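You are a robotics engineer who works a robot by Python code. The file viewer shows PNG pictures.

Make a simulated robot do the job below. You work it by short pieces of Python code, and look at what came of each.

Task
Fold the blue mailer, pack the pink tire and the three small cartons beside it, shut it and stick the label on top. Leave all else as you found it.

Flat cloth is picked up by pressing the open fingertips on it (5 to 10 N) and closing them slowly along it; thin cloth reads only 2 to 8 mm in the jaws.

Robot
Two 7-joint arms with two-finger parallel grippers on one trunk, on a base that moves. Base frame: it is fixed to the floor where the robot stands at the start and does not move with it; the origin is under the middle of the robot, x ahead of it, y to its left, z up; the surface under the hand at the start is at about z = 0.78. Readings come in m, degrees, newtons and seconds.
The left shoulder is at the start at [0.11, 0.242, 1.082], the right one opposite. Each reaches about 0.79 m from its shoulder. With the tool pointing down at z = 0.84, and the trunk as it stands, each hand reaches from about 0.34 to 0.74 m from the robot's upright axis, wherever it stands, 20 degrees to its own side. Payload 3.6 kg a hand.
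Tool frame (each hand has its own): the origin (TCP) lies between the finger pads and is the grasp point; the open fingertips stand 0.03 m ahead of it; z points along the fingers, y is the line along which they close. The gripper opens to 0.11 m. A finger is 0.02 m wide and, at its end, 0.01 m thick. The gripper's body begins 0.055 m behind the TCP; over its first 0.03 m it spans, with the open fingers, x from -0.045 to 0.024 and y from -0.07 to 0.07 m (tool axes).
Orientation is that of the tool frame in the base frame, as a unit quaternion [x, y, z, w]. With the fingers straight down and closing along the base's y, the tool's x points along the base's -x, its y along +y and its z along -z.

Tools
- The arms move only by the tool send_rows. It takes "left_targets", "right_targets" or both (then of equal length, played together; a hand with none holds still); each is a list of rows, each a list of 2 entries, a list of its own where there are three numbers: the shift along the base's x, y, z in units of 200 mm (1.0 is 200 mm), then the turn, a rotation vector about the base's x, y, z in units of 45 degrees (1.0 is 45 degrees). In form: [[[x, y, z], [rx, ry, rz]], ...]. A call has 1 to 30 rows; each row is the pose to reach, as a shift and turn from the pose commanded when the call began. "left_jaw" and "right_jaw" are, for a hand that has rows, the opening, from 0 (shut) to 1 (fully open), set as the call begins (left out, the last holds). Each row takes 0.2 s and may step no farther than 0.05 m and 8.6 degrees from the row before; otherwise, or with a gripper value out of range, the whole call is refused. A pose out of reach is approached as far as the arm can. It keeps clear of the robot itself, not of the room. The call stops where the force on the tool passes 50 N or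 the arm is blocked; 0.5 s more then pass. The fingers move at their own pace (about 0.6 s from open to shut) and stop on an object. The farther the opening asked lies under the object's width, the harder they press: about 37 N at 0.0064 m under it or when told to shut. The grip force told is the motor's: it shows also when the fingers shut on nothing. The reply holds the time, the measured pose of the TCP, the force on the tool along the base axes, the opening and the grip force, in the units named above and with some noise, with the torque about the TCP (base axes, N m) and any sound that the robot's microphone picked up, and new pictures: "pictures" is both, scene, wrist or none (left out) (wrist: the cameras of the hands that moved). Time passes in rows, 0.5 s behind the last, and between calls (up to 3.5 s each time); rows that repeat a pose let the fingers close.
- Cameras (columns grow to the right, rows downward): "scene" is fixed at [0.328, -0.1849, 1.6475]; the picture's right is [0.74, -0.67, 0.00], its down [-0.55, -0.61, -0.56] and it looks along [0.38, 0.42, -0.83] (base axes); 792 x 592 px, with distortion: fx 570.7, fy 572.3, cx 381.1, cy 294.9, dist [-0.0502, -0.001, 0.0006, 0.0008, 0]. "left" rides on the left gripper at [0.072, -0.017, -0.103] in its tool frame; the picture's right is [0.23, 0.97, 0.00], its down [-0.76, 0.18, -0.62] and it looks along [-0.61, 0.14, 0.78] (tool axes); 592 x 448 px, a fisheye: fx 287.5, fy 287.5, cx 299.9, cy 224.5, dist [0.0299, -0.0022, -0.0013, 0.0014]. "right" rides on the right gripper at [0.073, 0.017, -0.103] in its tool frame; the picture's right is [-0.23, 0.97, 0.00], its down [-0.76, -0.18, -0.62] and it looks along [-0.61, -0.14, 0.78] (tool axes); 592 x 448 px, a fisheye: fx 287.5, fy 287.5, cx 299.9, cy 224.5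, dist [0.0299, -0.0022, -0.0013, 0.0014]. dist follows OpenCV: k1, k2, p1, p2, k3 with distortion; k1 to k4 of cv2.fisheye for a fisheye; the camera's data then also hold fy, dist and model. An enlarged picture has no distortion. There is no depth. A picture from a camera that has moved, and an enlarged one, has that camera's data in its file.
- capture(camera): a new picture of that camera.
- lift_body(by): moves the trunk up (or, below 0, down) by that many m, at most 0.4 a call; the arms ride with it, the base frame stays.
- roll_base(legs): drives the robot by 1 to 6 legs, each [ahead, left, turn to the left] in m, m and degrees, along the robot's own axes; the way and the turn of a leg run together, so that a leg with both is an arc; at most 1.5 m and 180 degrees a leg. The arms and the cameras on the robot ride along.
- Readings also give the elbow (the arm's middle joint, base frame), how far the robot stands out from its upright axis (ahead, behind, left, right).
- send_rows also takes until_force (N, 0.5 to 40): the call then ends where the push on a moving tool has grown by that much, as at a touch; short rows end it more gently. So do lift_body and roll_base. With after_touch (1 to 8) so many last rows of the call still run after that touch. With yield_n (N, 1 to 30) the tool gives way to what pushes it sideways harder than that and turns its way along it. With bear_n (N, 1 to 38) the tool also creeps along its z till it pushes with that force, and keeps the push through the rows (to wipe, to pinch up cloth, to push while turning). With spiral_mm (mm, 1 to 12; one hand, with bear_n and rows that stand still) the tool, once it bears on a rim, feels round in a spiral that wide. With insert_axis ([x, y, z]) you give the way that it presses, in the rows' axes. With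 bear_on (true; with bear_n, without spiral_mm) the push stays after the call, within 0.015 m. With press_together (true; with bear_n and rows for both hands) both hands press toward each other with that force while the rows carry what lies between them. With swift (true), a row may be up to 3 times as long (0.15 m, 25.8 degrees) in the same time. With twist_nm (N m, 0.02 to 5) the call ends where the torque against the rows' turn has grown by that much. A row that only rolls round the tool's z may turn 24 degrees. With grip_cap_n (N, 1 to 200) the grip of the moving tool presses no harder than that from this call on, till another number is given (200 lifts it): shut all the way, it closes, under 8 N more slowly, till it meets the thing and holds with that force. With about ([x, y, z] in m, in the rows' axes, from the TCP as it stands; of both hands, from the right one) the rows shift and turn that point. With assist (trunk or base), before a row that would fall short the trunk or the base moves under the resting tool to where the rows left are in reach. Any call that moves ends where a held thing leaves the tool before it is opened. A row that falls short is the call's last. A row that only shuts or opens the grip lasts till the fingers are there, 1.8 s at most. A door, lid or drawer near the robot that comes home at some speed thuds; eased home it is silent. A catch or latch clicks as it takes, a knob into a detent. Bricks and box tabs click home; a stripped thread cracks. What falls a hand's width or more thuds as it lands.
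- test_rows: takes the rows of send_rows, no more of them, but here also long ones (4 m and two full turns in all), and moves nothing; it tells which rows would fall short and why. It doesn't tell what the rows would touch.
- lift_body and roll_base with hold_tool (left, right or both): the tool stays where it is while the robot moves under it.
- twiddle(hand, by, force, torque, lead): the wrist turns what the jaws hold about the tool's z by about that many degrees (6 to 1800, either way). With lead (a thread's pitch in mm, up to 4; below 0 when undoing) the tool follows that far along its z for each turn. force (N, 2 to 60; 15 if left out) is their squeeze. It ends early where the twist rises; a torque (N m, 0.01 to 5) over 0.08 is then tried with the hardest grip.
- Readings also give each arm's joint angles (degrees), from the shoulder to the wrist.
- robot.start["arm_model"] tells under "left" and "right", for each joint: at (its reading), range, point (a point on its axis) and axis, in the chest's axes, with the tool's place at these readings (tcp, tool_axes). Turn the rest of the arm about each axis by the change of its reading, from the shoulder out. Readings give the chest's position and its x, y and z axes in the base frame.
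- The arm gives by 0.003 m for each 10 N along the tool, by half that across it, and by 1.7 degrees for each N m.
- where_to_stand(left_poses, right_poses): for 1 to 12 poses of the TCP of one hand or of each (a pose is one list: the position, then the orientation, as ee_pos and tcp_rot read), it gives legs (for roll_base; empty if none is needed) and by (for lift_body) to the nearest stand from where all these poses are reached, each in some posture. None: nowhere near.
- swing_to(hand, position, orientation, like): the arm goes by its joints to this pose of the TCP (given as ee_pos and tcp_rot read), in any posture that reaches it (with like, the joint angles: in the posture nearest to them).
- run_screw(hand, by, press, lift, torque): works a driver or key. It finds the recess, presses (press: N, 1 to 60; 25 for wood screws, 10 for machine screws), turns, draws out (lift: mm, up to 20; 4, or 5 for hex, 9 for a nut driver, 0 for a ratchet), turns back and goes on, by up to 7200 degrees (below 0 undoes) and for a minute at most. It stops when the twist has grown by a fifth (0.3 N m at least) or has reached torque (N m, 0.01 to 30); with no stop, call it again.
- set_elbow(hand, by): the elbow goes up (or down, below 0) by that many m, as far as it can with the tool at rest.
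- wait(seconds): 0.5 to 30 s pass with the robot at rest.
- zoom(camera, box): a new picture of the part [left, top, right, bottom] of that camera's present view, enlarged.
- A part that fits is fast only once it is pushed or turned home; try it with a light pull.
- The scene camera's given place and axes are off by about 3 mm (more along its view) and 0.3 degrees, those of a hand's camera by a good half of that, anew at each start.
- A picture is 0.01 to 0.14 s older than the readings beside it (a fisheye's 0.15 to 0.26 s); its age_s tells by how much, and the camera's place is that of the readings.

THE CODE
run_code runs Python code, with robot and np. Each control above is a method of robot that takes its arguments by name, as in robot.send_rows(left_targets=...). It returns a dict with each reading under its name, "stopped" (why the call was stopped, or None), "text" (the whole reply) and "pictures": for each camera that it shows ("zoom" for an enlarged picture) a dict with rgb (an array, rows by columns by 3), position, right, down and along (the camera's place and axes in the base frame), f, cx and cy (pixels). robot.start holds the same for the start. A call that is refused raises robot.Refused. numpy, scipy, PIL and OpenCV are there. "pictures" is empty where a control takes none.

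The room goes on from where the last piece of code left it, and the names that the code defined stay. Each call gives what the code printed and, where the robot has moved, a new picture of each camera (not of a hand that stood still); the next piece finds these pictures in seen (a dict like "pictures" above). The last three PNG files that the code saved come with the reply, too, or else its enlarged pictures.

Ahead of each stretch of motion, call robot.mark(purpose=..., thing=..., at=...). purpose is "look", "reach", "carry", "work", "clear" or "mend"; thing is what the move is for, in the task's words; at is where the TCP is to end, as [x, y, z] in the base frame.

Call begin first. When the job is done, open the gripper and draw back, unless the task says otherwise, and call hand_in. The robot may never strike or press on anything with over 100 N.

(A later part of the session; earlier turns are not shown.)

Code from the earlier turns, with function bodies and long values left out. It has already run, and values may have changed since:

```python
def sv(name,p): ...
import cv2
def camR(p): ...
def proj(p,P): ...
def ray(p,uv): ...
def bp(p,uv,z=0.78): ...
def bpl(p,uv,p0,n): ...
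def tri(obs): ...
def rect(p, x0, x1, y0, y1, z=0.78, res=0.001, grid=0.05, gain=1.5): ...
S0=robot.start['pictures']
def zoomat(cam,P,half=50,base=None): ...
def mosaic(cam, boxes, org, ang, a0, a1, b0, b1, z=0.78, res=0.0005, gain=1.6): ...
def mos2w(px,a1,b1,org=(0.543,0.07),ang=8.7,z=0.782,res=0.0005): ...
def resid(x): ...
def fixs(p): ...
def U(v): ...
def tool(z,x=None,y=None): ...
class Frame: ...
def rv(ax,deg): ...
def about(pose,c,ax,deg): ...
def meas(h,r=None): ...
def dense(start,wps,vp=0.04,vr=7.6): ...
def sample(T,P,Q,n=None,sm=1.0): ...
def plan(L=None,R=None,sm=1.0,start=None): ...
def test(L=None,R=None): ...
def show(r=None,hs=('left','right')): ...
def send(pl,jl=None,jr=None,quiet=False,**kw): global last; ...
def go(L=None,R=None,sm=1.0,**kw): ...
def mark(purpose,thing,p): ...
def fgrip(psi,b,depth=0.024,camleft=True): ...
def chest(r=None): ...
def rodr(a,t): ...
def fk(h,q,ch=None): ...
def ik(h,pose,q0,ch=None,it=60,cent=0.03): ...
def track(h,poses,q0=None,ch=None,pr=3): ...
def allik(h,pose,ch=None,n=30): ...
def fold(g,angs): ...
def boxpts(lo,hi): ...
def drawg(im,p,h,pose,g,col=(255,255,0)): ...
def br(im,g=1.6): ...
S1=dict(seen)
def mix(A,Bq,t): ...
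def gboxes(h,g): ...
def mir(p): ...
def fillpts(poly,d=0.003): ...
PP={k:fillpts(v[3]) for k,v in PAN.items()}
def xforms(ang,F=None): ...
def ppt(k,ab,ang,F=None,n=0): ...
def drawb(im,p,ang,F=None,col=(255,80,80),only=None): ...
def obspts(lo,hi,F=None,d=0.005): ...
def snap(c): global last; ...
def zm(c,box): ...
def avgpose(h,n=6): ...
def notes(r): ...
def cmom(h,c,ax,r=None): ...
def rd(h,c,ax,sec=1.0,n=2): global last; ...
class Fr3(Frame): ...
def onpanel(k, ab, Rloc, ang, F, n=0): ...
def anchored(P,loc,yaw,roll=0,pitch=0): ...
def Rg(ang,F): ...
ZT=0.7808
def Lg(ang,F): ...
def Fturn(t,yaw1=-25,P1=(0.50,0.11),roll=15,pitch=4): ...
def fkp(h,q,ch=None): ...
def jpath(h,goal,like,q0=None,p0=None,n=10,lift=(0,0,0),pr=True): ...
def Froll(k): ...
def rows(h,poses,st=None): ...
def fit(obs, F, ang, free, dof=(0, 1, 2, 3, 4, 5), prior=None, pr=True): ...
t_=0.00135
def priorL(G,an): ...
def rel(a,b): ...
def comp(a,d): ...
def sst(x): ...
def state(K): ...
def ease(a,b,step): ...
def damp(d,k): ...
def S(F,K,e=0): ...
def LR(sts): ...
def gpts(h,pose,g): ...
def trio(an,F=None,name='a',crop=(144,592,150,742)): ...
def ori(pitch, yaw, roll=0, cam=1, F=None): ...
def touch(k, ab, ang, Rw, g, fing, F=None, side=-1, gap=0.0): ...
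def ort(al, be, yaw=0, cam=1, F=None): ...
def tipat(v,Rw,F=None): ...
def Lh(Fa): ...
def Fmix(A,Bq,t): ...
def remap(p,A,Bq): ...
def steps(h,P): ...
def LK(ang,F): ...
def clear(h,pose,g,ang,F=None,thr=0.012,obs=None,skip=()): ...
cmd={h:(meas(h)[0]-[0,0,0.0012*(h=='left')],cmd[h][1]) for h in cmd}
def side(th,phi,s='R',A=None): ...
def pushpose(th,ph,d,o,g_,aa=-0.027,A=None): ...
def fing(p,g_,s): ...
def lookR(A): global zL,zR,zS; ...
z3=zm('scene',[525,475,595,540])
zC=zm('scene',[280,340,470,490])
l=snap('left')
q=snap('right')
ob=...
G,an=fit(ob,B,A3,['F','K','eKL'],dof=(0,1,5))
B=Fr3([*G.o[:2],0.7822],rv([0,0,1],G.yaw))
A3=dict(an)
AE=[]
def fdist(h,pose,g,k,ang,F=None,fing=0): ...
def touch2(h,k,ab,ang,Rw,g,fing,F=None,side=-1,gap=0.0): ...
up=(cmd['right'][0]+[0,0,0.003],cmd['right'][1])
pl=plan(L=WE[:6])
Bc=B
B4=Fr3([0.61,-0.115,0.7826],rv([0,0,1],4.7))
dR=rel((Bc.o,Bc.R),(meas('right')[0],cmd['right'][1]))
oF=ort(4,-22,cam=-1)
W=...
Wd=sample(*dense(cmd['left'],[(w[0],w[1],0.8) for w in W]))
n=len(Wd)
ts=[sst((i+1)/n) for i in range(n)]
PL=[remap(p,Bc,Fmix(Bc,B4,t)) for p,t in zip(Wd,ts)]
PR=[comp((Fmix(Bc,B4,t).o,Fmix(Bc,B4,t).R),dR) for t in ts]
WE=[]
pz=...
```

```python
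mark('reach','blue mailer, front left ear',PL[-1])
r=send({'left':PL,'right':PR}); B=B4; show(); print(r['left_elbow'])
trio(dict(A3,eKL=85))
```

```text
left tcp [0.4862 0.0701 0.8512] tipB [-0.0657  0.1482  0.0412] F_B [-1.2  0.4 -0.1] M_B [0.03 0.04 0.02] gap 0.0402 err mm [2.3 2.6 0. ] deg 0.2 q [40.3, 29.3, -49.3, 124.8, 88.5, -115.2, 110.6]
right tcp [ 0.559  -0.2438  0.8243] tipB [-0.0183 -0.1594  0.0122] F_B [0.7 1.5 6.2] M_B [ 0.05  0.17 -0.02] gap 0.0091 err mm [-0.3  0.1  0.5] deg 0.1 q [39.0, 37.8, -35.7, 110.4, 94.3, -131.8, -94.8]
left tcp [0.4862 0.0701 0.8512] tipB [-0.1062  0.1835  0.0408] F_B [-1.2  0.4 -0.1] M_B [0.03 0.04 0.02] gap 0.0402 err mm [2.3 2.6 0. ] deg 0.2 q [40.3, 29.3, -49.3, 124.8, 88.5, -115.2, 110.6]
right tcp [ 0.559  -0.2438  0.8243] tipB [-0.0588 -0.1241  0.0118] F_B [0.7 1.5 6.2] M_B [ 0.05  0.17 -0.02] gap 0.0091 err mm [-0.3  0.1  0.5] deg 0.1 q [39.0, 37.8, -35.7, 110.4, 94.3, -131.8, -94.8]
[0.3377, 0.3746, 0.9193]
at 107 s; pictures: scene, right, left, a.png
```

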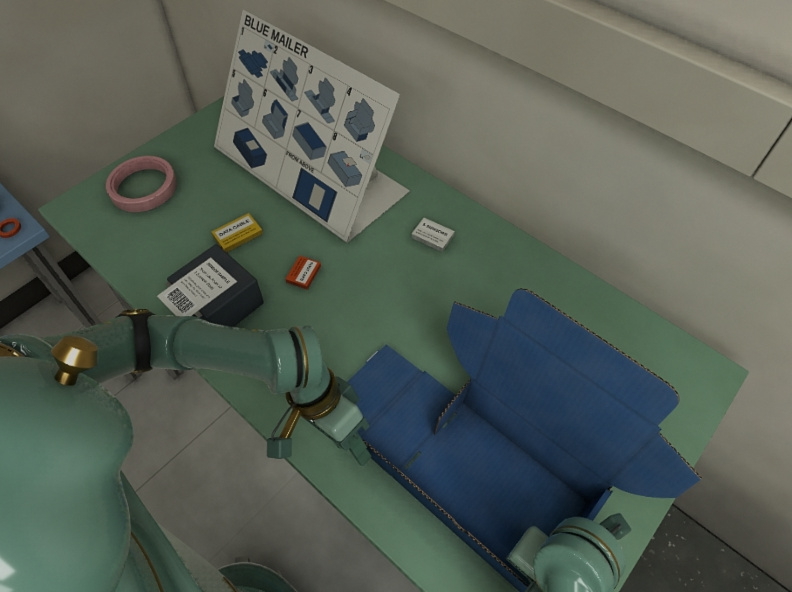

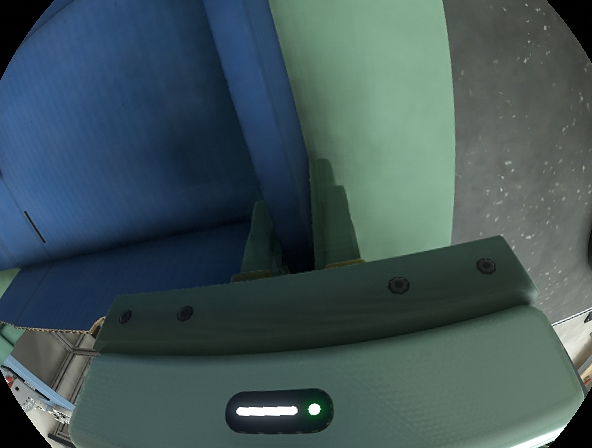

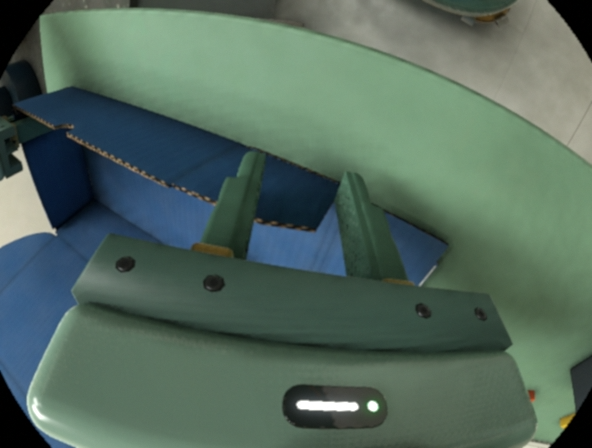

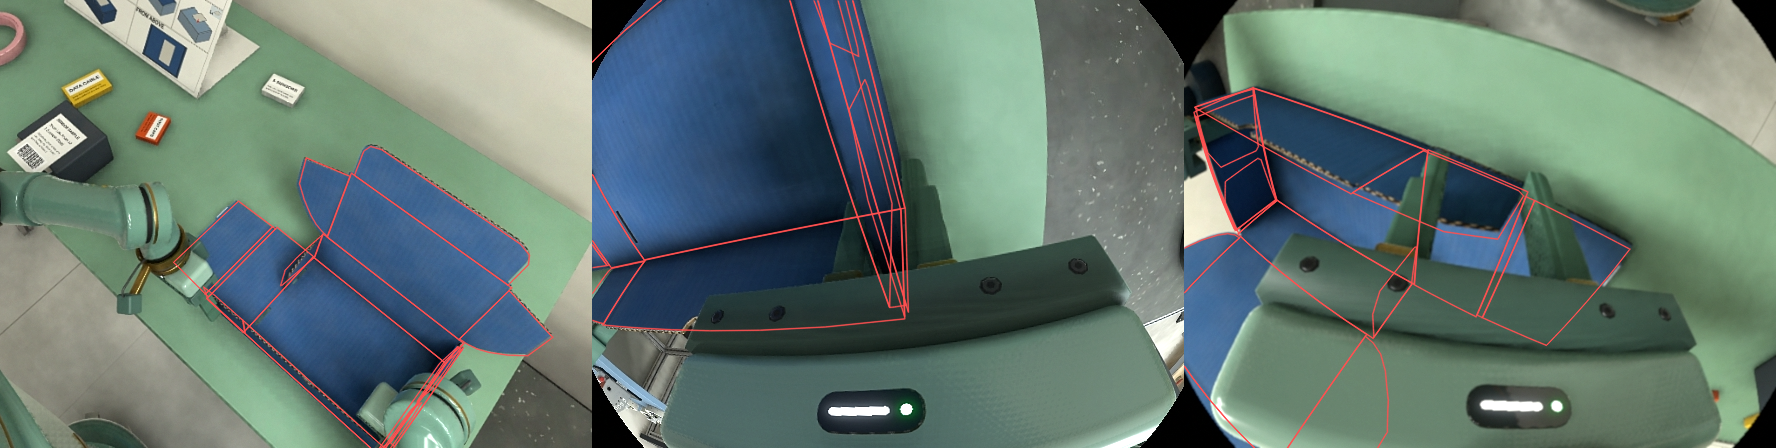

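```python
cmd['left']=(meas('left')[0],cmd['left'][1])
mark('work','blue mailer, front left ear',WE[-1])
r=go(L=[(*p,0.55 if i else 0.2) for i,p in enumerate(WE[:7])],jl=0.0)
r=go(L=[(*WE[7],0.3)],until_force=3)
A3['eKL']=88; trio(dict(A3,eFL=172))
```

```text
left tcp [ 0.5599 -0.0334  0.8577] tipB [-0.05    0.078   0.0468] F_B [0.6 1.  0.8] M_B [0.02 0.03 0.01] gap 0.0 err mm [-2.2 -1.7  1. ] deg 0.5 q [60.8, 5.0, -55.9, 82.6, 106.7, -124.3, 109.1]
left tcp [ 0.5408 -0.0493  0.8557] tipB [-0.072   0.0644  0.0451] F_B [1.3 1.3 0.7] M_B [ 0.03 -0.04 -0.01] gap 0.0 err mm [-1.  -2.4  1.1] deg 0.4 q [61.3, 3.3, -58.4, 81.7, 110.1, -124.9, 112.0]
at 111 s; pictures: scene, left, a.png
```

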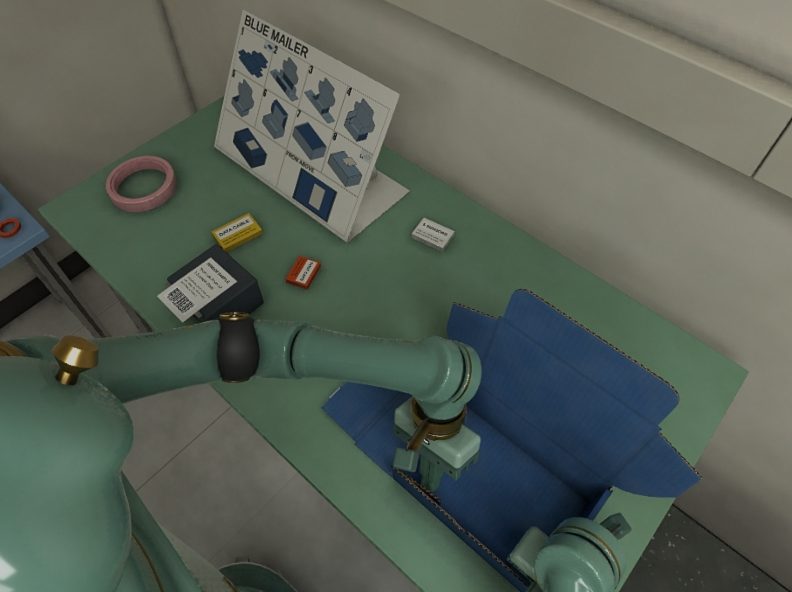

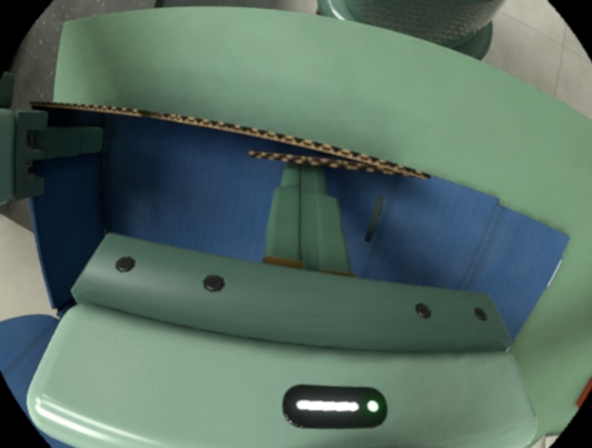

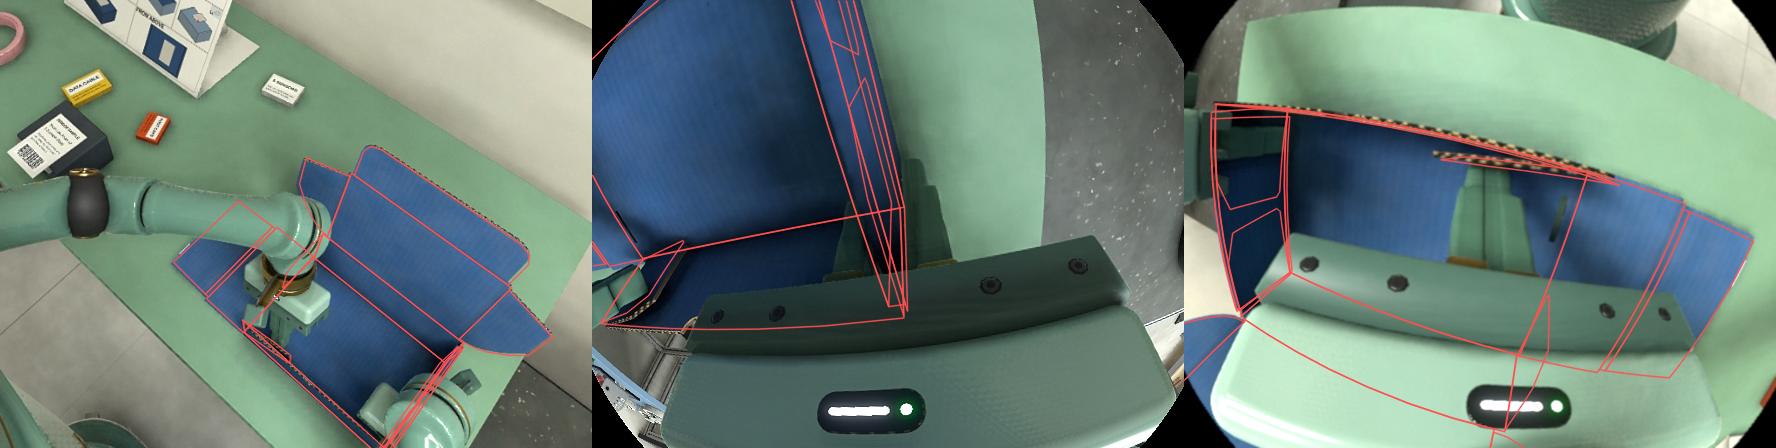

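```python
zD=zm('scene',[150,235,275,345]); zY=zm('scene',[200,200,330,300]); zT=zm('scene',[95,145,190,220])
sv('a',br(zD['rgb'],2.2)); sv('b',br(zY['rgb'],1.6)); sv('c',br(zT['rgb'],1.6))
```

```text
at 111 s; pictures: a.png, b.png, c.png
```

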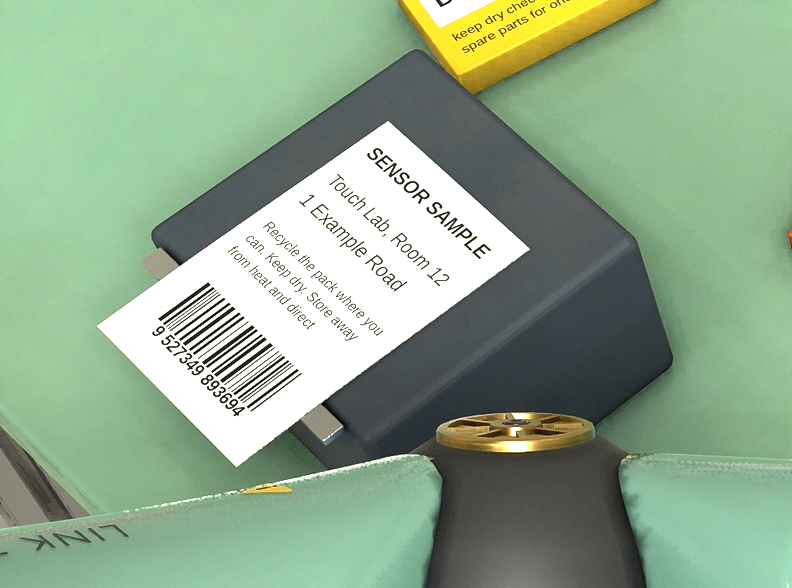

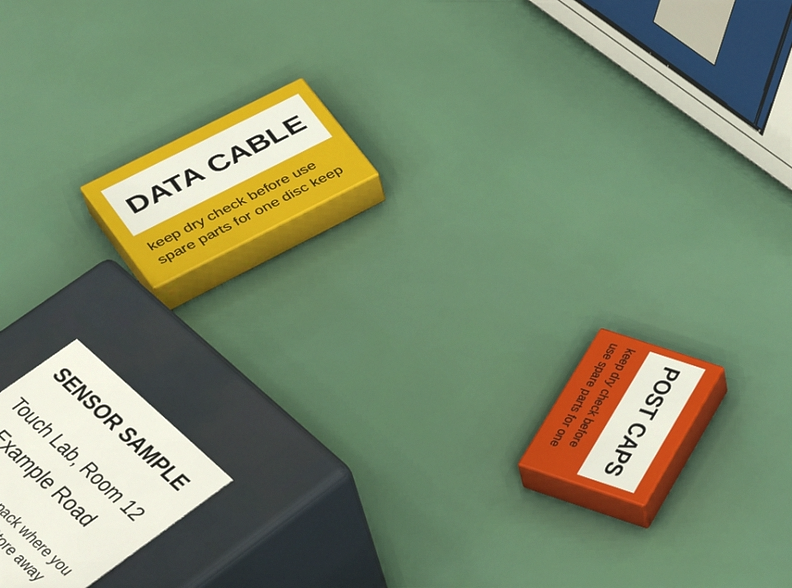

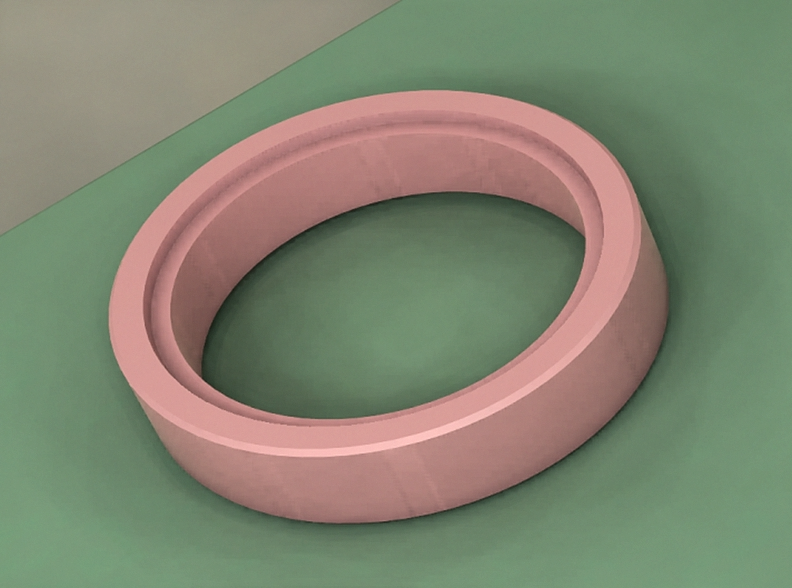

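```python
def crop(p,box,k=4,g=1.0):
    im=cv2.resize(p['rgb'][box[1]:box[3],box[0]:box[2]],None,fx=k,fy=k,interpolation=cv2.INTER_CUBIC); return br(im,g)
def unc(box,k,px): return (box[0]+(px[0]+.5)/k-.5,box[1]+(px[1]+.5)/k-.5)
bx1=[290,50,592,280]; sv('a',crop(S1['left'],bx1,4,1.3)); bx0=[330,60,592,300]; sv('b',crop(S0['left'],bx0,4,1.3))
zW=zm('scene',[400,205,470,260]); sv('c',br(zW['rgb'],1.5))
```

```text
at 111 s; pictures: a.png, b.png, c.png
```

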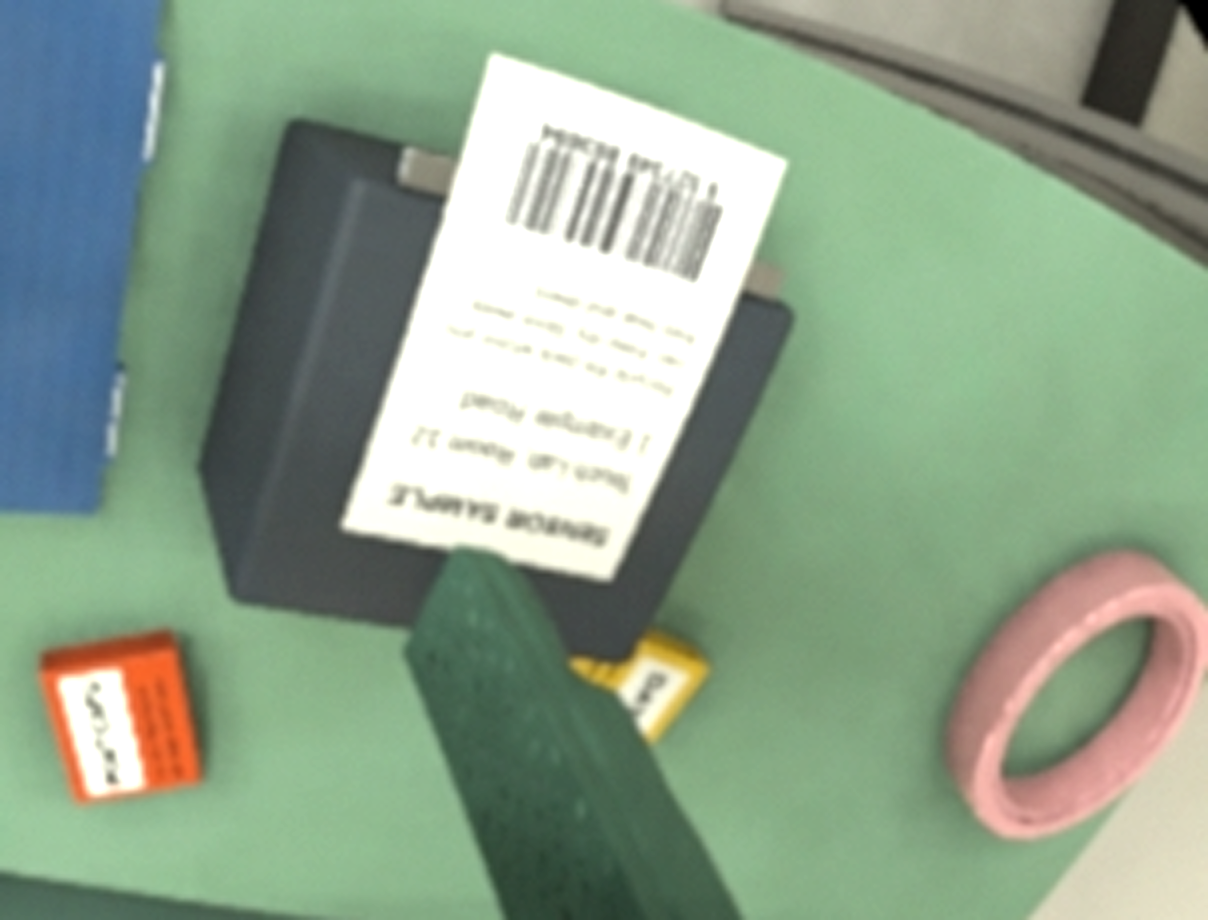

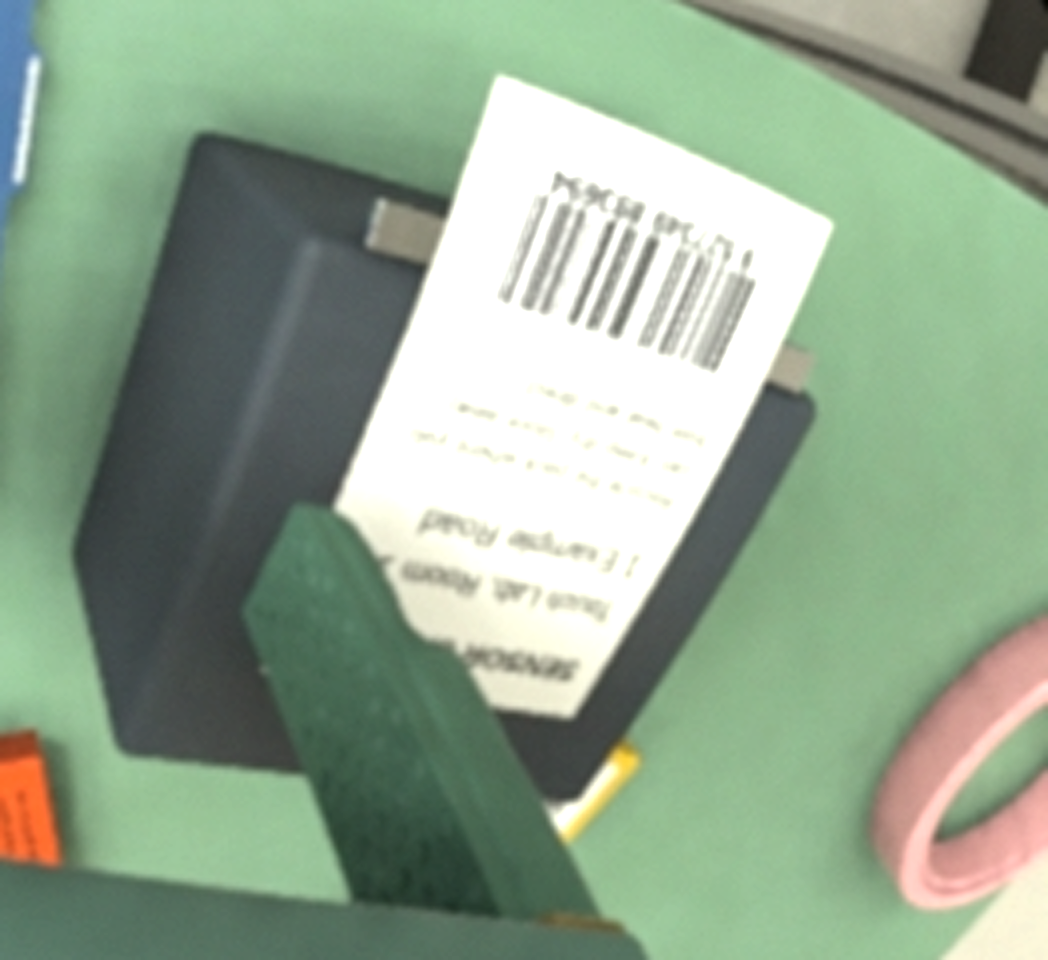

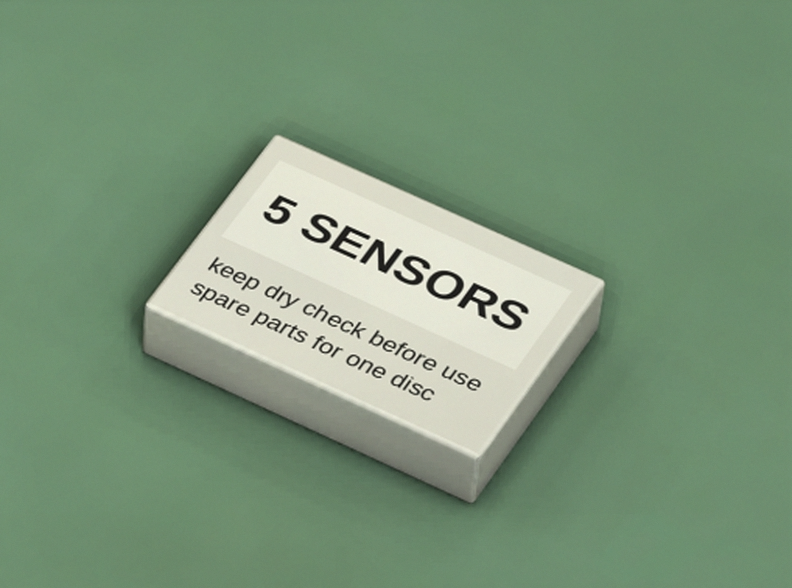

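```python
L1=S1['left']; L0=S0['left']
LAB={}
for nm,a,b,c in(('nearR',(236,467),(492,53),(498,73)),('nearL',(97,326),(788,161),(834,222)),('farL',(388,121),(611,581),(573,718)),('farR',(530,248),(341,527),None)):
    o=[(zD,a),(L1,unc(bx1,4,b))]+([(L0,unc(bx0,4,c))] if c else []); P,e=tri(o); LAB[nm]=P; print(nm,P,np.round(np.array(e)*1000,1))
print('label',np.linalg.norm(LAB['nearR']-LAB['nearL']),np.linalg.norm(LAB['farL']-LAB['nearL']))
zl=np.mean([p[2] for p in LAB.values()])
for px in((152,238),(417,49),(640,240),(367,455),(328,441),(141,262)): print('disp',bp(zD,px,zl-0.001))
print('disp foot',bp(zD,(674,365),ZT))
def carton(z,top,bot,ib):
    P=bp(z,bot,ZT); hs=np.linspace(0.005,0.04,351); h=hs[np.argmin([np.linalg.norm(bp(z,top[ib],ZT+x)[:2]-P[:2]) for x in hs])]
    C=np.array([bp(z,t,ZT+h) for t in top]); e1=(C[1]-C[0]+C[2]-C[3])/2; e2=(C[3]-C[0]+C[2]-C[1])/2
    print('c',C.mean(0),'h %.4f'%h,'L %.4f @%.1f'%(np.linalg.norm(e1),np.degrees(np.arctan2(e1[1],e1[0]))),'W %.4f @%.1f'%(np.linalg.norm(e2),np.degrees(np.arctan2(e2[1],e2[0]))))
    return dict(c=C.mean(0),h=h,L=np.linalg.norm(e1),W=np.linalg.norm(e2),ang=np.degrees(np.arctan2(e1[1],e1[0])),C=C)
CY=carton(zY,[(80,187),(303,78),(379,173),(155,290)],(384,200),2)
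CR=carton(zY,[(518,466),(603,328),(726,368),(647,509)],(648,528),3)
CW=carton(zW,[(146,306),(478,459),(605,282),(277,134)],(473,503),1)
def circ(z,pts,zz):
    P=np.array([bp(z,p,zz)[:2] for p in pts]); A=np.c_[2*P,np.ones(len(P))]; s=np.linalg.lstsq(A,(P**2).sum(1),rcond=None)[0]; return s[:2],np.sqrt(s[2]+s[0]**2+s[1]**2)
print('bottom outer',circ(zT,[(170,455),(250,509),(350,523),(450,509),(550,466),(630,395),(668,310)],ZT))
print('bottom inner',circ(zT,[(203,360),(230,295),(300,237),(380,201),(460,191),(540,206),(580,233)],ZT))
for h in(0.026,0.03,0.034): print(h,circ(zT,[(109,315),(150,215),(250,140),(350,101),(440,90),(550,108),(620,165),(641,230),(600,335),(500,412),(400,448),(300,456),(200,440),(130,388)],ZT+h),circ(zT,[(171,305),(200,235),(300,163),(420,134),(520,150),(585,230),(560,320),(450,397),(340,419),(230,395)],ZT+h-0.003))
```

```text
nearR [0.4142 0.4022 0.8585] [1.1 1.9 0.8]
nearL [0.4091 0.4783 0.8575] [1.  1.9 0.9]
farL [0.5214 0.4846 0.8597] [0.7 1.4 1. ]
farR [0.5255 0.4072 0.8634] [0.2 0.2]
label 0.07626952764478422 0.11246503075564519
disp [0.4387 0.4966 0.8588]
disp [0.5456 0.5061 0.8588]
disp [0.5549 0.3895 0.8588]
disp [0.4452 0.3788 0.8588]
disp [0.4391 0.3913 0.8588]
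disp [0.4312 0.4906 0.8588]
disp foot [0.5551 0.3941 0.7808]
c [0.6126 0.5635 0.7945] h 0.0137 L 0.0846 @-6.0 W 0.0544 @-96.4
c [0.6508 0.3973 0.791 ] h 0.0102 L 0.0603 @26.3 W 0.0451 @-64.1
c [0.8968 0.2977 0.7934] h 0.0126 L 0.0694 @-74.1 W 0.0496 @16.1
bottom outer (array([0.5371, 0.8154]), np.float64(0.07102664267260908))
bottom inner (array([0.5381, 0.8169]), np.float64(0.055622067874764806))
0.026 (array([0.5372, 0.8144]), np.float64(0.07119111783653585)) (array([0.5379, 0.8155]), np.float64(0.05556733064259284))
0.03 (array([0.5362, 0.8097]), np.float64(0.0708530793831977)) (array([0.5369, 0.8108]), np.float64(0.05530441528952312))
0.034 (array([0.5352, 0.805 ]), np.float64(0.07051504092986625)) (array([0.5359, 0.8061]), np.float64(0.05504149993644398))
at 111 s; pictures: none, as the robot has not moved
```

```python
OBS={'disp':obspts((0.432,0.378,.78),(0.556,0.507,.86)),'label':obspts((0.409,0.40,.857),(0.44,0.48,.861)),'red':obspts((0.612,0.362,.78),(0.69,0.432,.792))}
cmd['left']=(meas('left')[0],cmd['left'][1]); A4=dict(A3,eFL=88,eKL=88)
pv=(0,-0.1268,-0.0014); Bt=lambda k: anchored(B4.p(pv)+[0,0,0.002*min(1,3*k)],pv,B4.yaw,roll=7*k)
oU=ort(2,-54,cam=-1)
W=[tipat((-0.04,0.09,0.06),ort(-8,-16,cam=-1)),tipat((-0.03,0.125,0.115),ort(-3,-24,cam=-1)),tipat((-0.02,0.22,0.125),ort(0,-38,cam=-1)),tipat((-0.005,0.318,0.085),ort(2,-46,cam=-1)),tipat((0.0,0.312,0.022),oU),tipat((0.0,0.262,0.016),oU)]
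PL=sample(*dense(cmd['left'],[(w[0],w[1],0.75) for w in W])); n=len(PL); ks=[sst((i-3)/(n-9)) for i in range(n)]
PR=[comp((Bt(k).o,Bt(k).R),dR) for k in ks]
print(n,steps('left',PL),steps('right',PR)); 
for i,(p,k) in enumerate(zip(PL,ks)): print(i,clear('left',p,0,dict(A4,eFL=160 if i<1 else 125 if i<4 else 88),Bt(k),thr=.03))
r=test(L=PL,R=PR); track('left',PL,pr=4)
```

```text
16 (np.float64(0.029), np.float64(5.2)) (np.float64(0.001), np.float64(1.5))
0 {'F': 'tip+ 17', 'eFL': 'tip- -2'}
1 {'eFL': 'tip- -5'}
2 {'eFL': 'tip- 14'}
3 {}
4 {}
5 {}
6 {}
7 {}
8 {}
9 {}
10 {}
11 {}
12 {'iL': 'tip- 25'}
13 {'iL': 'tip- 27', 'disp': 'wrist 29', 'table': 'tip+ 16'}
14 {'iL': 'tip- 14', 'table': 'tip+ 11'}
15 {'iL': 'fin- 3', 'table': 'tip+ 10'}
every row is in reach
0 [  62.    6.  -59.   84.  108. -122.  111.] err 0.000 elb [0.43 0.25 0.97] wr [0.59 0.01 1.04]
4 [  62.   24.  -51.  105.  108. -111.  104.] err 0.000 elb [0.42 0.35 0.99] wr [0.57 0.13 1.1 ]
8 [ 45.  43. -34. 109. 113. -96.  78.] err 0.000 elb [0.34 0.44 0.97] wr [0.56 0.28 1.06]
12 [ 30.  43. -22.  96. 119. -89.  49.] err 0.000 elb [0.28 0.45 0.94] wr [0.56 0.37 0.96]
15 [ 30.  35. -24.  93. 113. -85.  46.] err 0.000 elb [0.29 0.41 0.92] wr [0.57 0.32 0.93]
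at 111 s; pictures: scene
```

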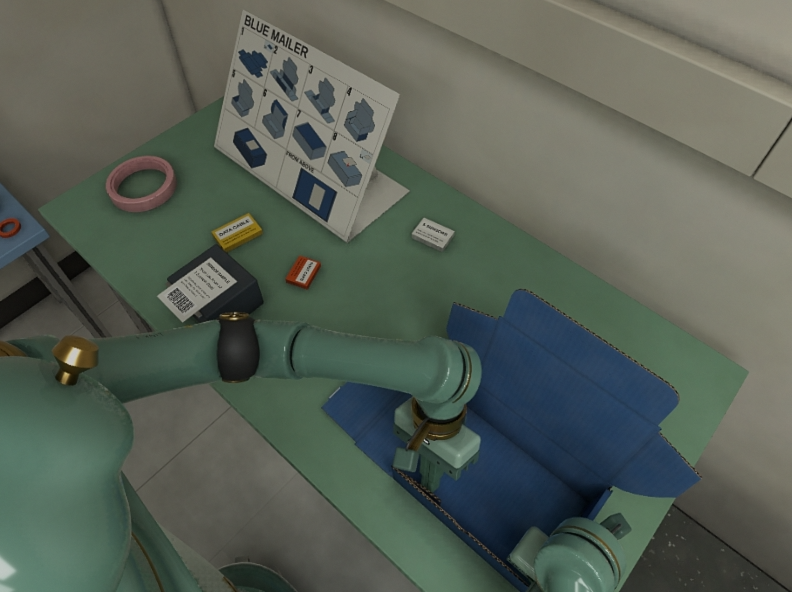

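```python
B5=Fr3(B4.o+[0.005,-0.02,0],B4.R)
def Bt(k,t=1):
    Fb=Fmix(B4,B5,t); return anchored(Fb.p(pv)+[0,0,0.002*min(1,3*k)],pv,B4.yaw,roll=7.3*k)
ts=[sst((i-2)/(n-7)) for i in range(n)]
PL2=[remap(p,B4,Fmix(B4,B5,t)) for p,t in zip(PL,ts)]; PR=[comp((Bt(k,t).o,Bt(k,t).R),dR) for k,t in zip(ks,ts)]
test(L=PL2,R=PR)
mark('reach','blue mailer, left side wall',PL2[-1])
r=send({'left':PL2,'right':PR}); B=B5; print(r['left_elbow'])
trio(A4,Bt(1))
```

```text
every row is in reach
left tcp [0.5912 0.1498 0.8144] tipB [0.0039 0.2413 0.014 ] F_B [-0.7  0.1  0. ] M_B [-0.01 -0.04 -0.01] gap 0.0 err mm [ 0.7 -0.4 -1.8] deg 0.5 q [26.6, 20.8, -10.9, 92.4, 105.7, -102.0, 53.3]
right tcp [ 0.5632 -0.2701  0.8258] tipB [-0.0569 -0.1471  0.0135] F_B [0.1 0.4 0.4] M_B [-0.13  0.1   0.01] gap 0.0091 err mm [-1.5 -0.8  0. ] deg 0.4 q [35.3, 40.5, -27.7, 108.2, 96.8, -125.1, -105.3]
[0.2911, 0.3458, 0.8804]
at 116 s; pictures: scene, right, left, a.png
```

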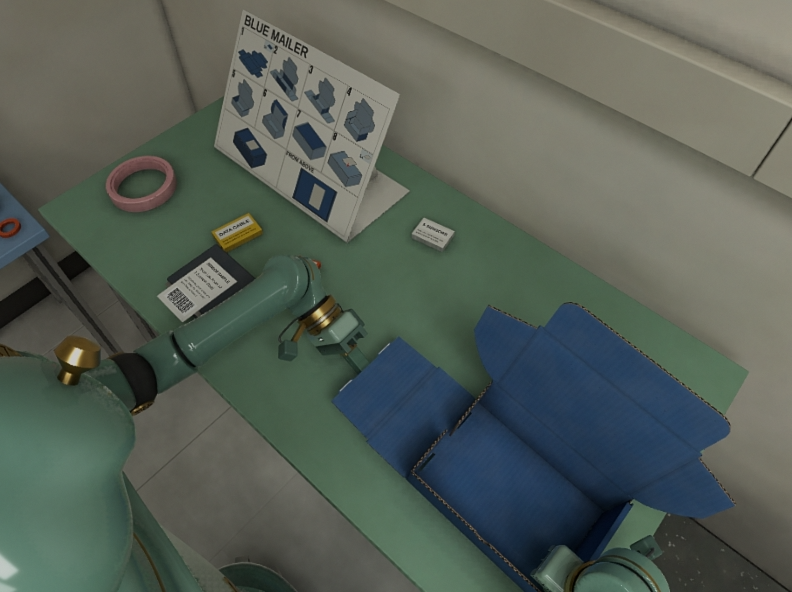

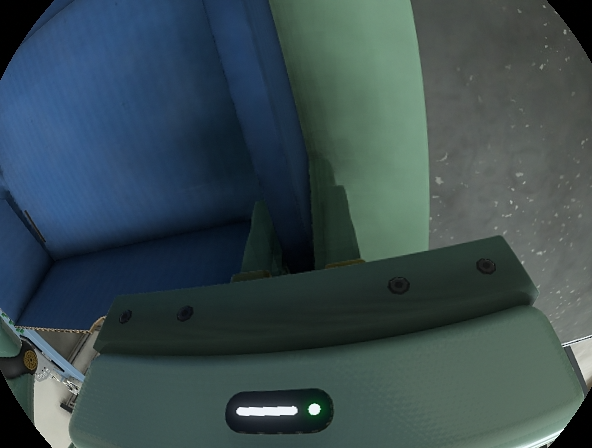

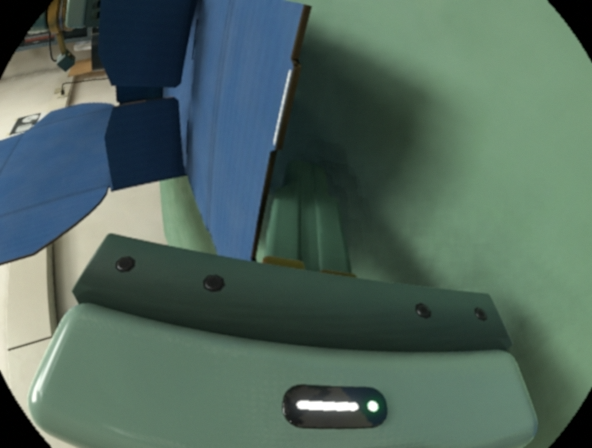

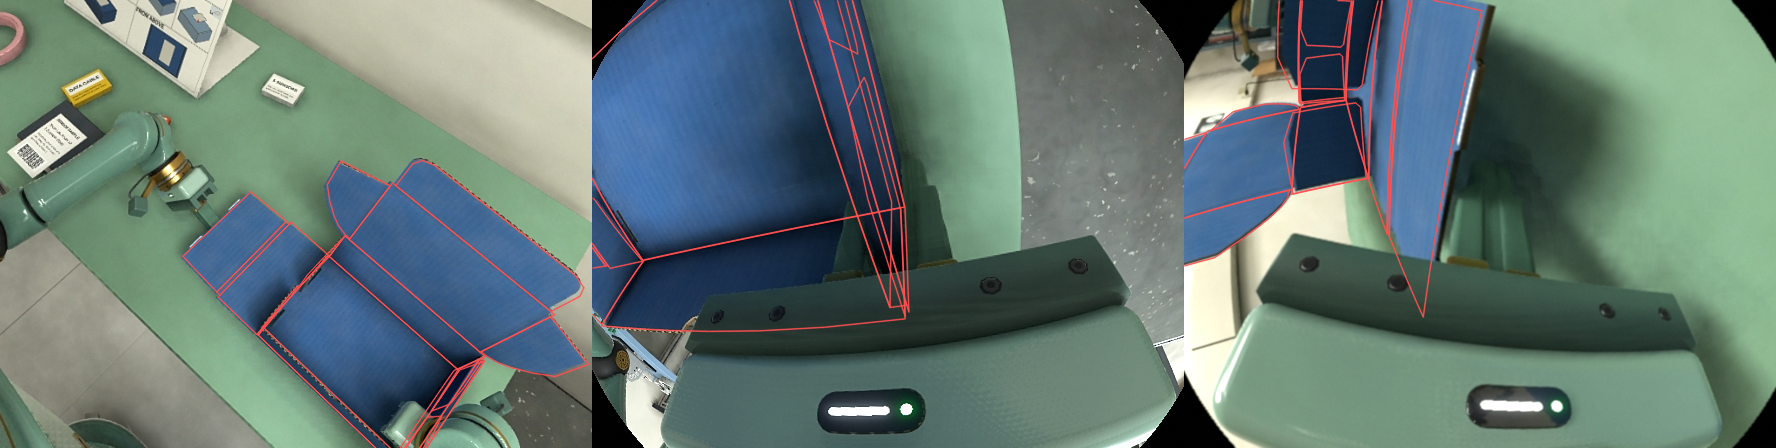

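```python
cmd['left']=(meas('left')[0],cmd['left'][1])
def sideL(th,ph): return side(th,ph,'L',A4)
def pushL(th,ph,d,be,g_=0.0,aa=0.0): return touch2('left','iL',(aa,0.2103+d),sideL(th,ph),ort(2,be,cam=-1),g_,-1)
W=[(*pushL(th,ph,d,be),0.42) for th,ph,d,be in((19,0,.054,-53),(35,3,.051,-48),(55,8,.047,-38),(72,14,.042,-28),(86,22,.037,-19),(90,34,.032,-11))]
PL=sample(*dense(cmd['left'],W)); n=len(PL); PR=[comp((Bt(k).o,Bt(k).R),dR) for k in [1-sst((i+1)/5) for i in range(n)]]
print(n,steps('left',PL),steps('right',PR),[clear('left',w,0,sideL(90,30),skip=('iL','sL','oL')) for w in W]); test(L=PL,R=PR)
mark('work','blue mailer, left side wall',PL[-1])
r=send({'left':PL,'right':PR})
trio(sideL(90,34))
```

```text
17 (np.float64(0.017), np.float64(3.1)) (np.float64(0.002), np.float64(2.2)) [{}, {}, {}, {}, {}, {}]
every row is in reach
left tcp [ 0.6033 -0.0137  0.9253] tipB [-0.0008  0.1164  0.1132] F_B [0.9 3.  1.1] M_B [0.07 0.02 0.  ] gap 0.0 err mm [-0.8  1.4  0.4] deg 0.7 q [69.6, 6.6, -56.3, 88.1, 105.0, -131.0, 117.9]
right tcp [ 0.5638 -0.2647  0.8244] tipB [-0.0591 -0.125   0.0119] F_B [-1.4 -2.   0.8] M_B [-0.   -0.38  0.04] gap 0.0091 err mm [-0.5 -0.8  0.6] deg 0.4 q [37.8, 39.2, -32.7, 109.5, 94.4, -131.1, -98.1]
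at 119 s; pictures: scene, right, left, a.png
```

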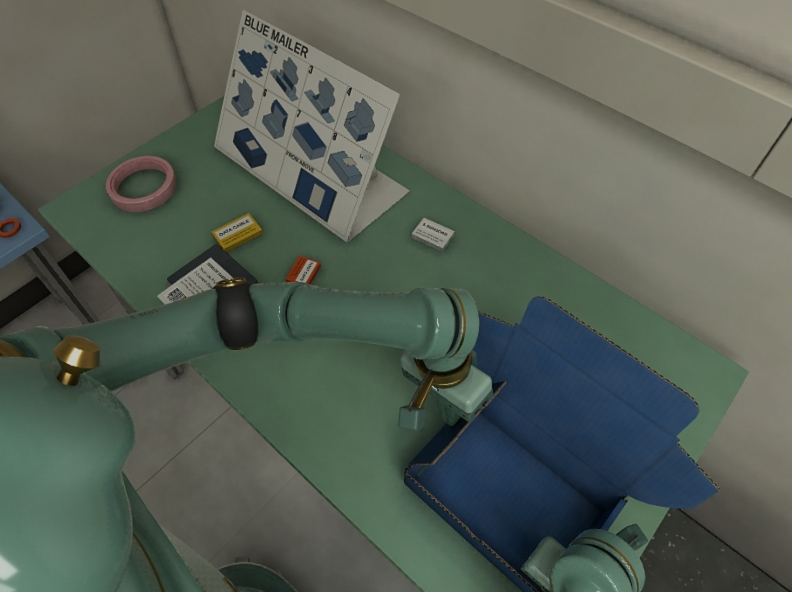

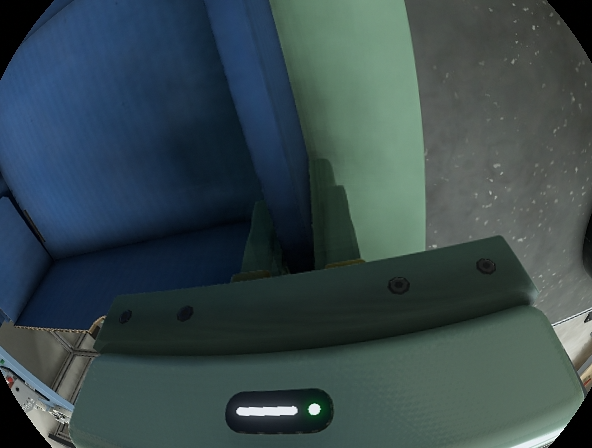

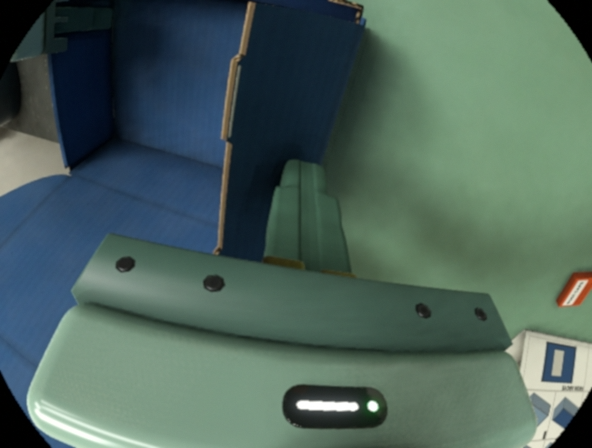

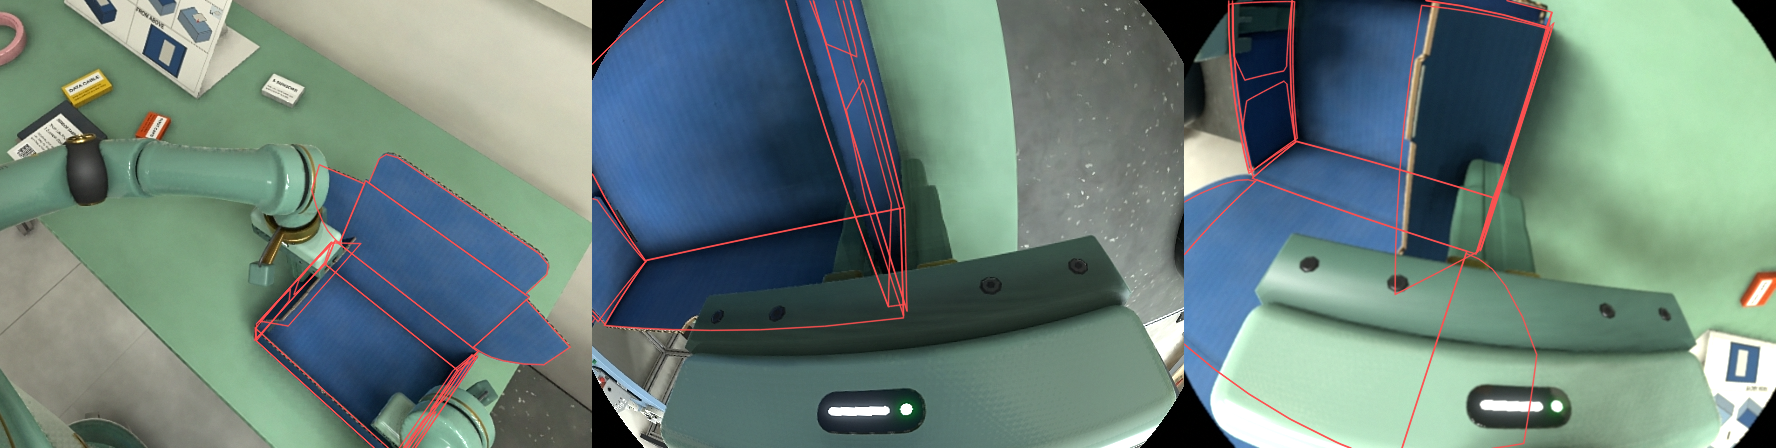

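```python
gj=0.074
W=[(*pushL(90,ph,d,be,gj),0.4) for ph,d,be in((58,.046,-8),(75,.043,-5),(92,.042,-2),(112,.042,0),(132,.050,0))]+[(*tipat((0.0,0.1235,0.024),ort(2,0,cam=-1)),0.4)]
print([fing(w,gj,-1) for w in W]); test(L=W)
mark('work','blue mailer, left inner wall',W[-1])
r=go(L=W,jl=gj,until_force=12); show(hs=['right'])
trio(sideL(90,150))
```

```text
[array([0.    , 0.0852, 0.1114]), array([-0.    ,  0.0807,  0.097 ]), array([0.    , 0.0788, 0.0832]), array([-0.   ,  0.08 ,  0.069]), array([-0.    ,  0.0797,  0.0505]), array([0.    , 0.0815, 0.024 ])]
every row is in reach
left tcp [ 0.6045 -0.0109  0.838 ] tipB [0.0006 0.1246 0.0254] F_B [ 0.6 -1.4  1.2] M_B [-0.08 -0.    0.04] gap 0.0736 err mm [0.7 1.1 1.4] deg 0.3 q [64.5, 2.3, -62.3, 77.4, 92.5, -127.8, 111.3]
right tcp [ 0.5636 -0.2642  0.8243] tipB [-0.0593 -0.1245  0.0118] F_B [0.8 1.3 1.4] M_B [ 0.02 -0.25  0.06] gap 0.0091 err mm [-0.7 -0.3  0.5] deg 0.2 q [37.8, 39.1, -32.8, 109.3, 94.3, -131.1, -98.5]
at 123 s; pictures: scene, left, a.png
```

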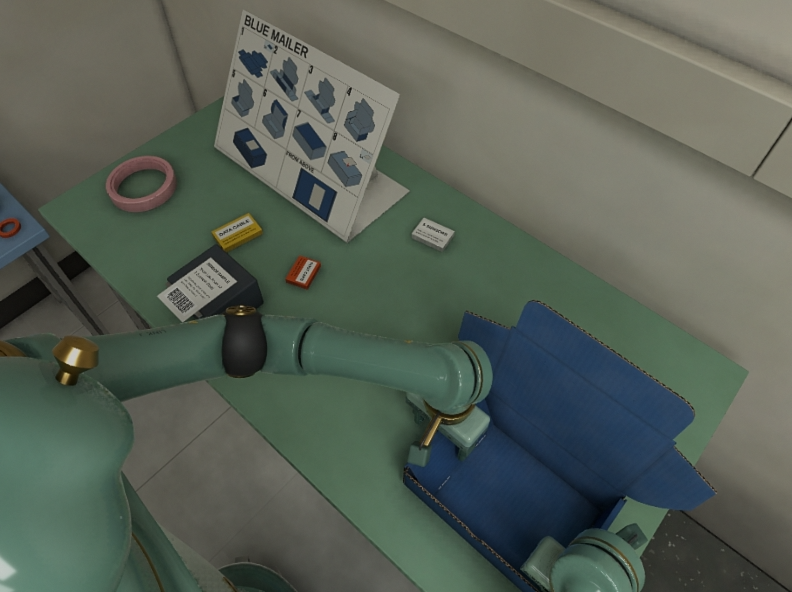

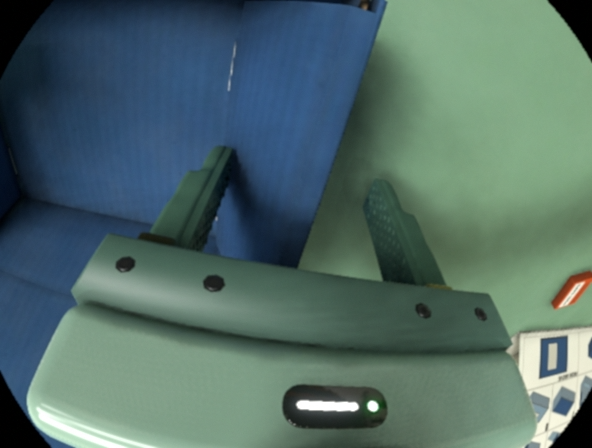

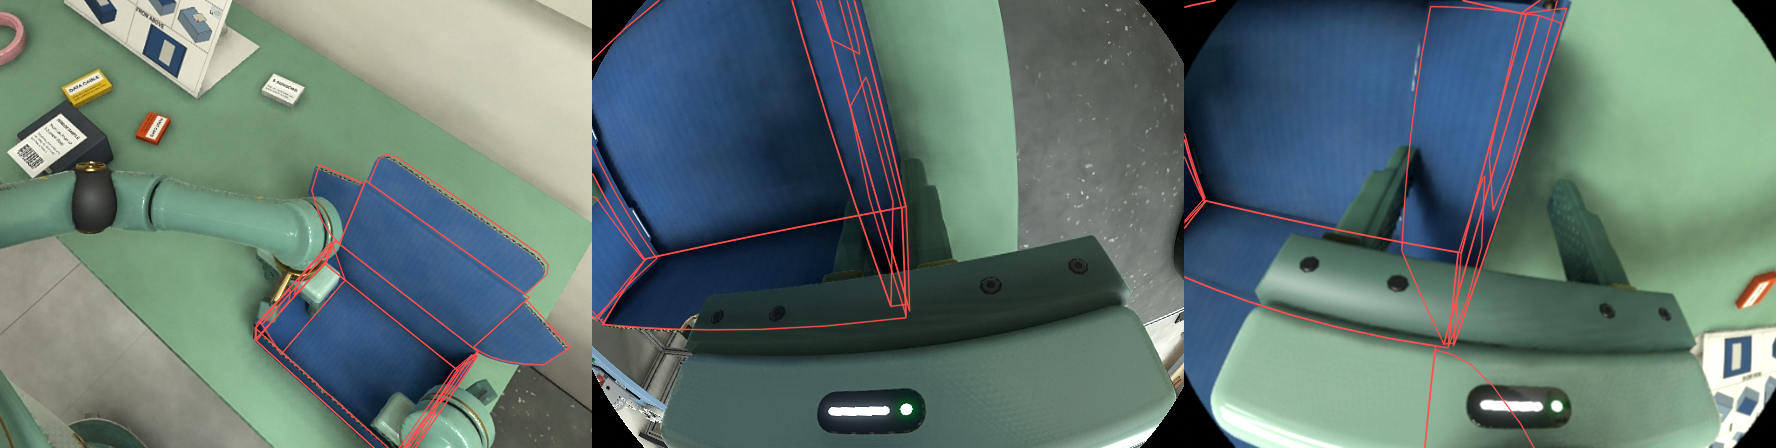

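```python
cmd['left']=(meas('left')[0],cmd['left'][1]); clL=tipat((0.0,0.1225,0.020),ort(2,0,cam=-1))
mark('work','blue mailer, left inner wall',clL)
r=send({'left':[clL]*8,'right':[cmd['right']]*8},jl=0.0,jr=0.036,grip_cap_n=200); print(r['left_gripper_force'])
```

```text
left tcp [ 0.6028 -0.0129  0.8337] tipB [-0.0012  0.1228  0.0211] F_B [-0.6  2.6  5.2] M_B [-0.02  0.04  0.03] gap 0.0085 err mm [-1.1  0.1  1.1] deg 0.5 q [64.1, 1.9, -62.6, 76.8, 91.4, -127.1, 111.0]
right tcp [ 0.5628 -0.2642  0.825 ] tipB [-0.0601 -0.1245  0.0125] F_B [-0.3  0.6  0.5] M_B [-0.04 -0.02  0.01] gap 0.0359 err mm [-1.5 -0.3  1.2] deg 0.2 q [37.9, 39.1, -32.9, 109.3, 94.5, -131.1, -98.5]
37.5
at 125 s; pictures: scene, right, left
```

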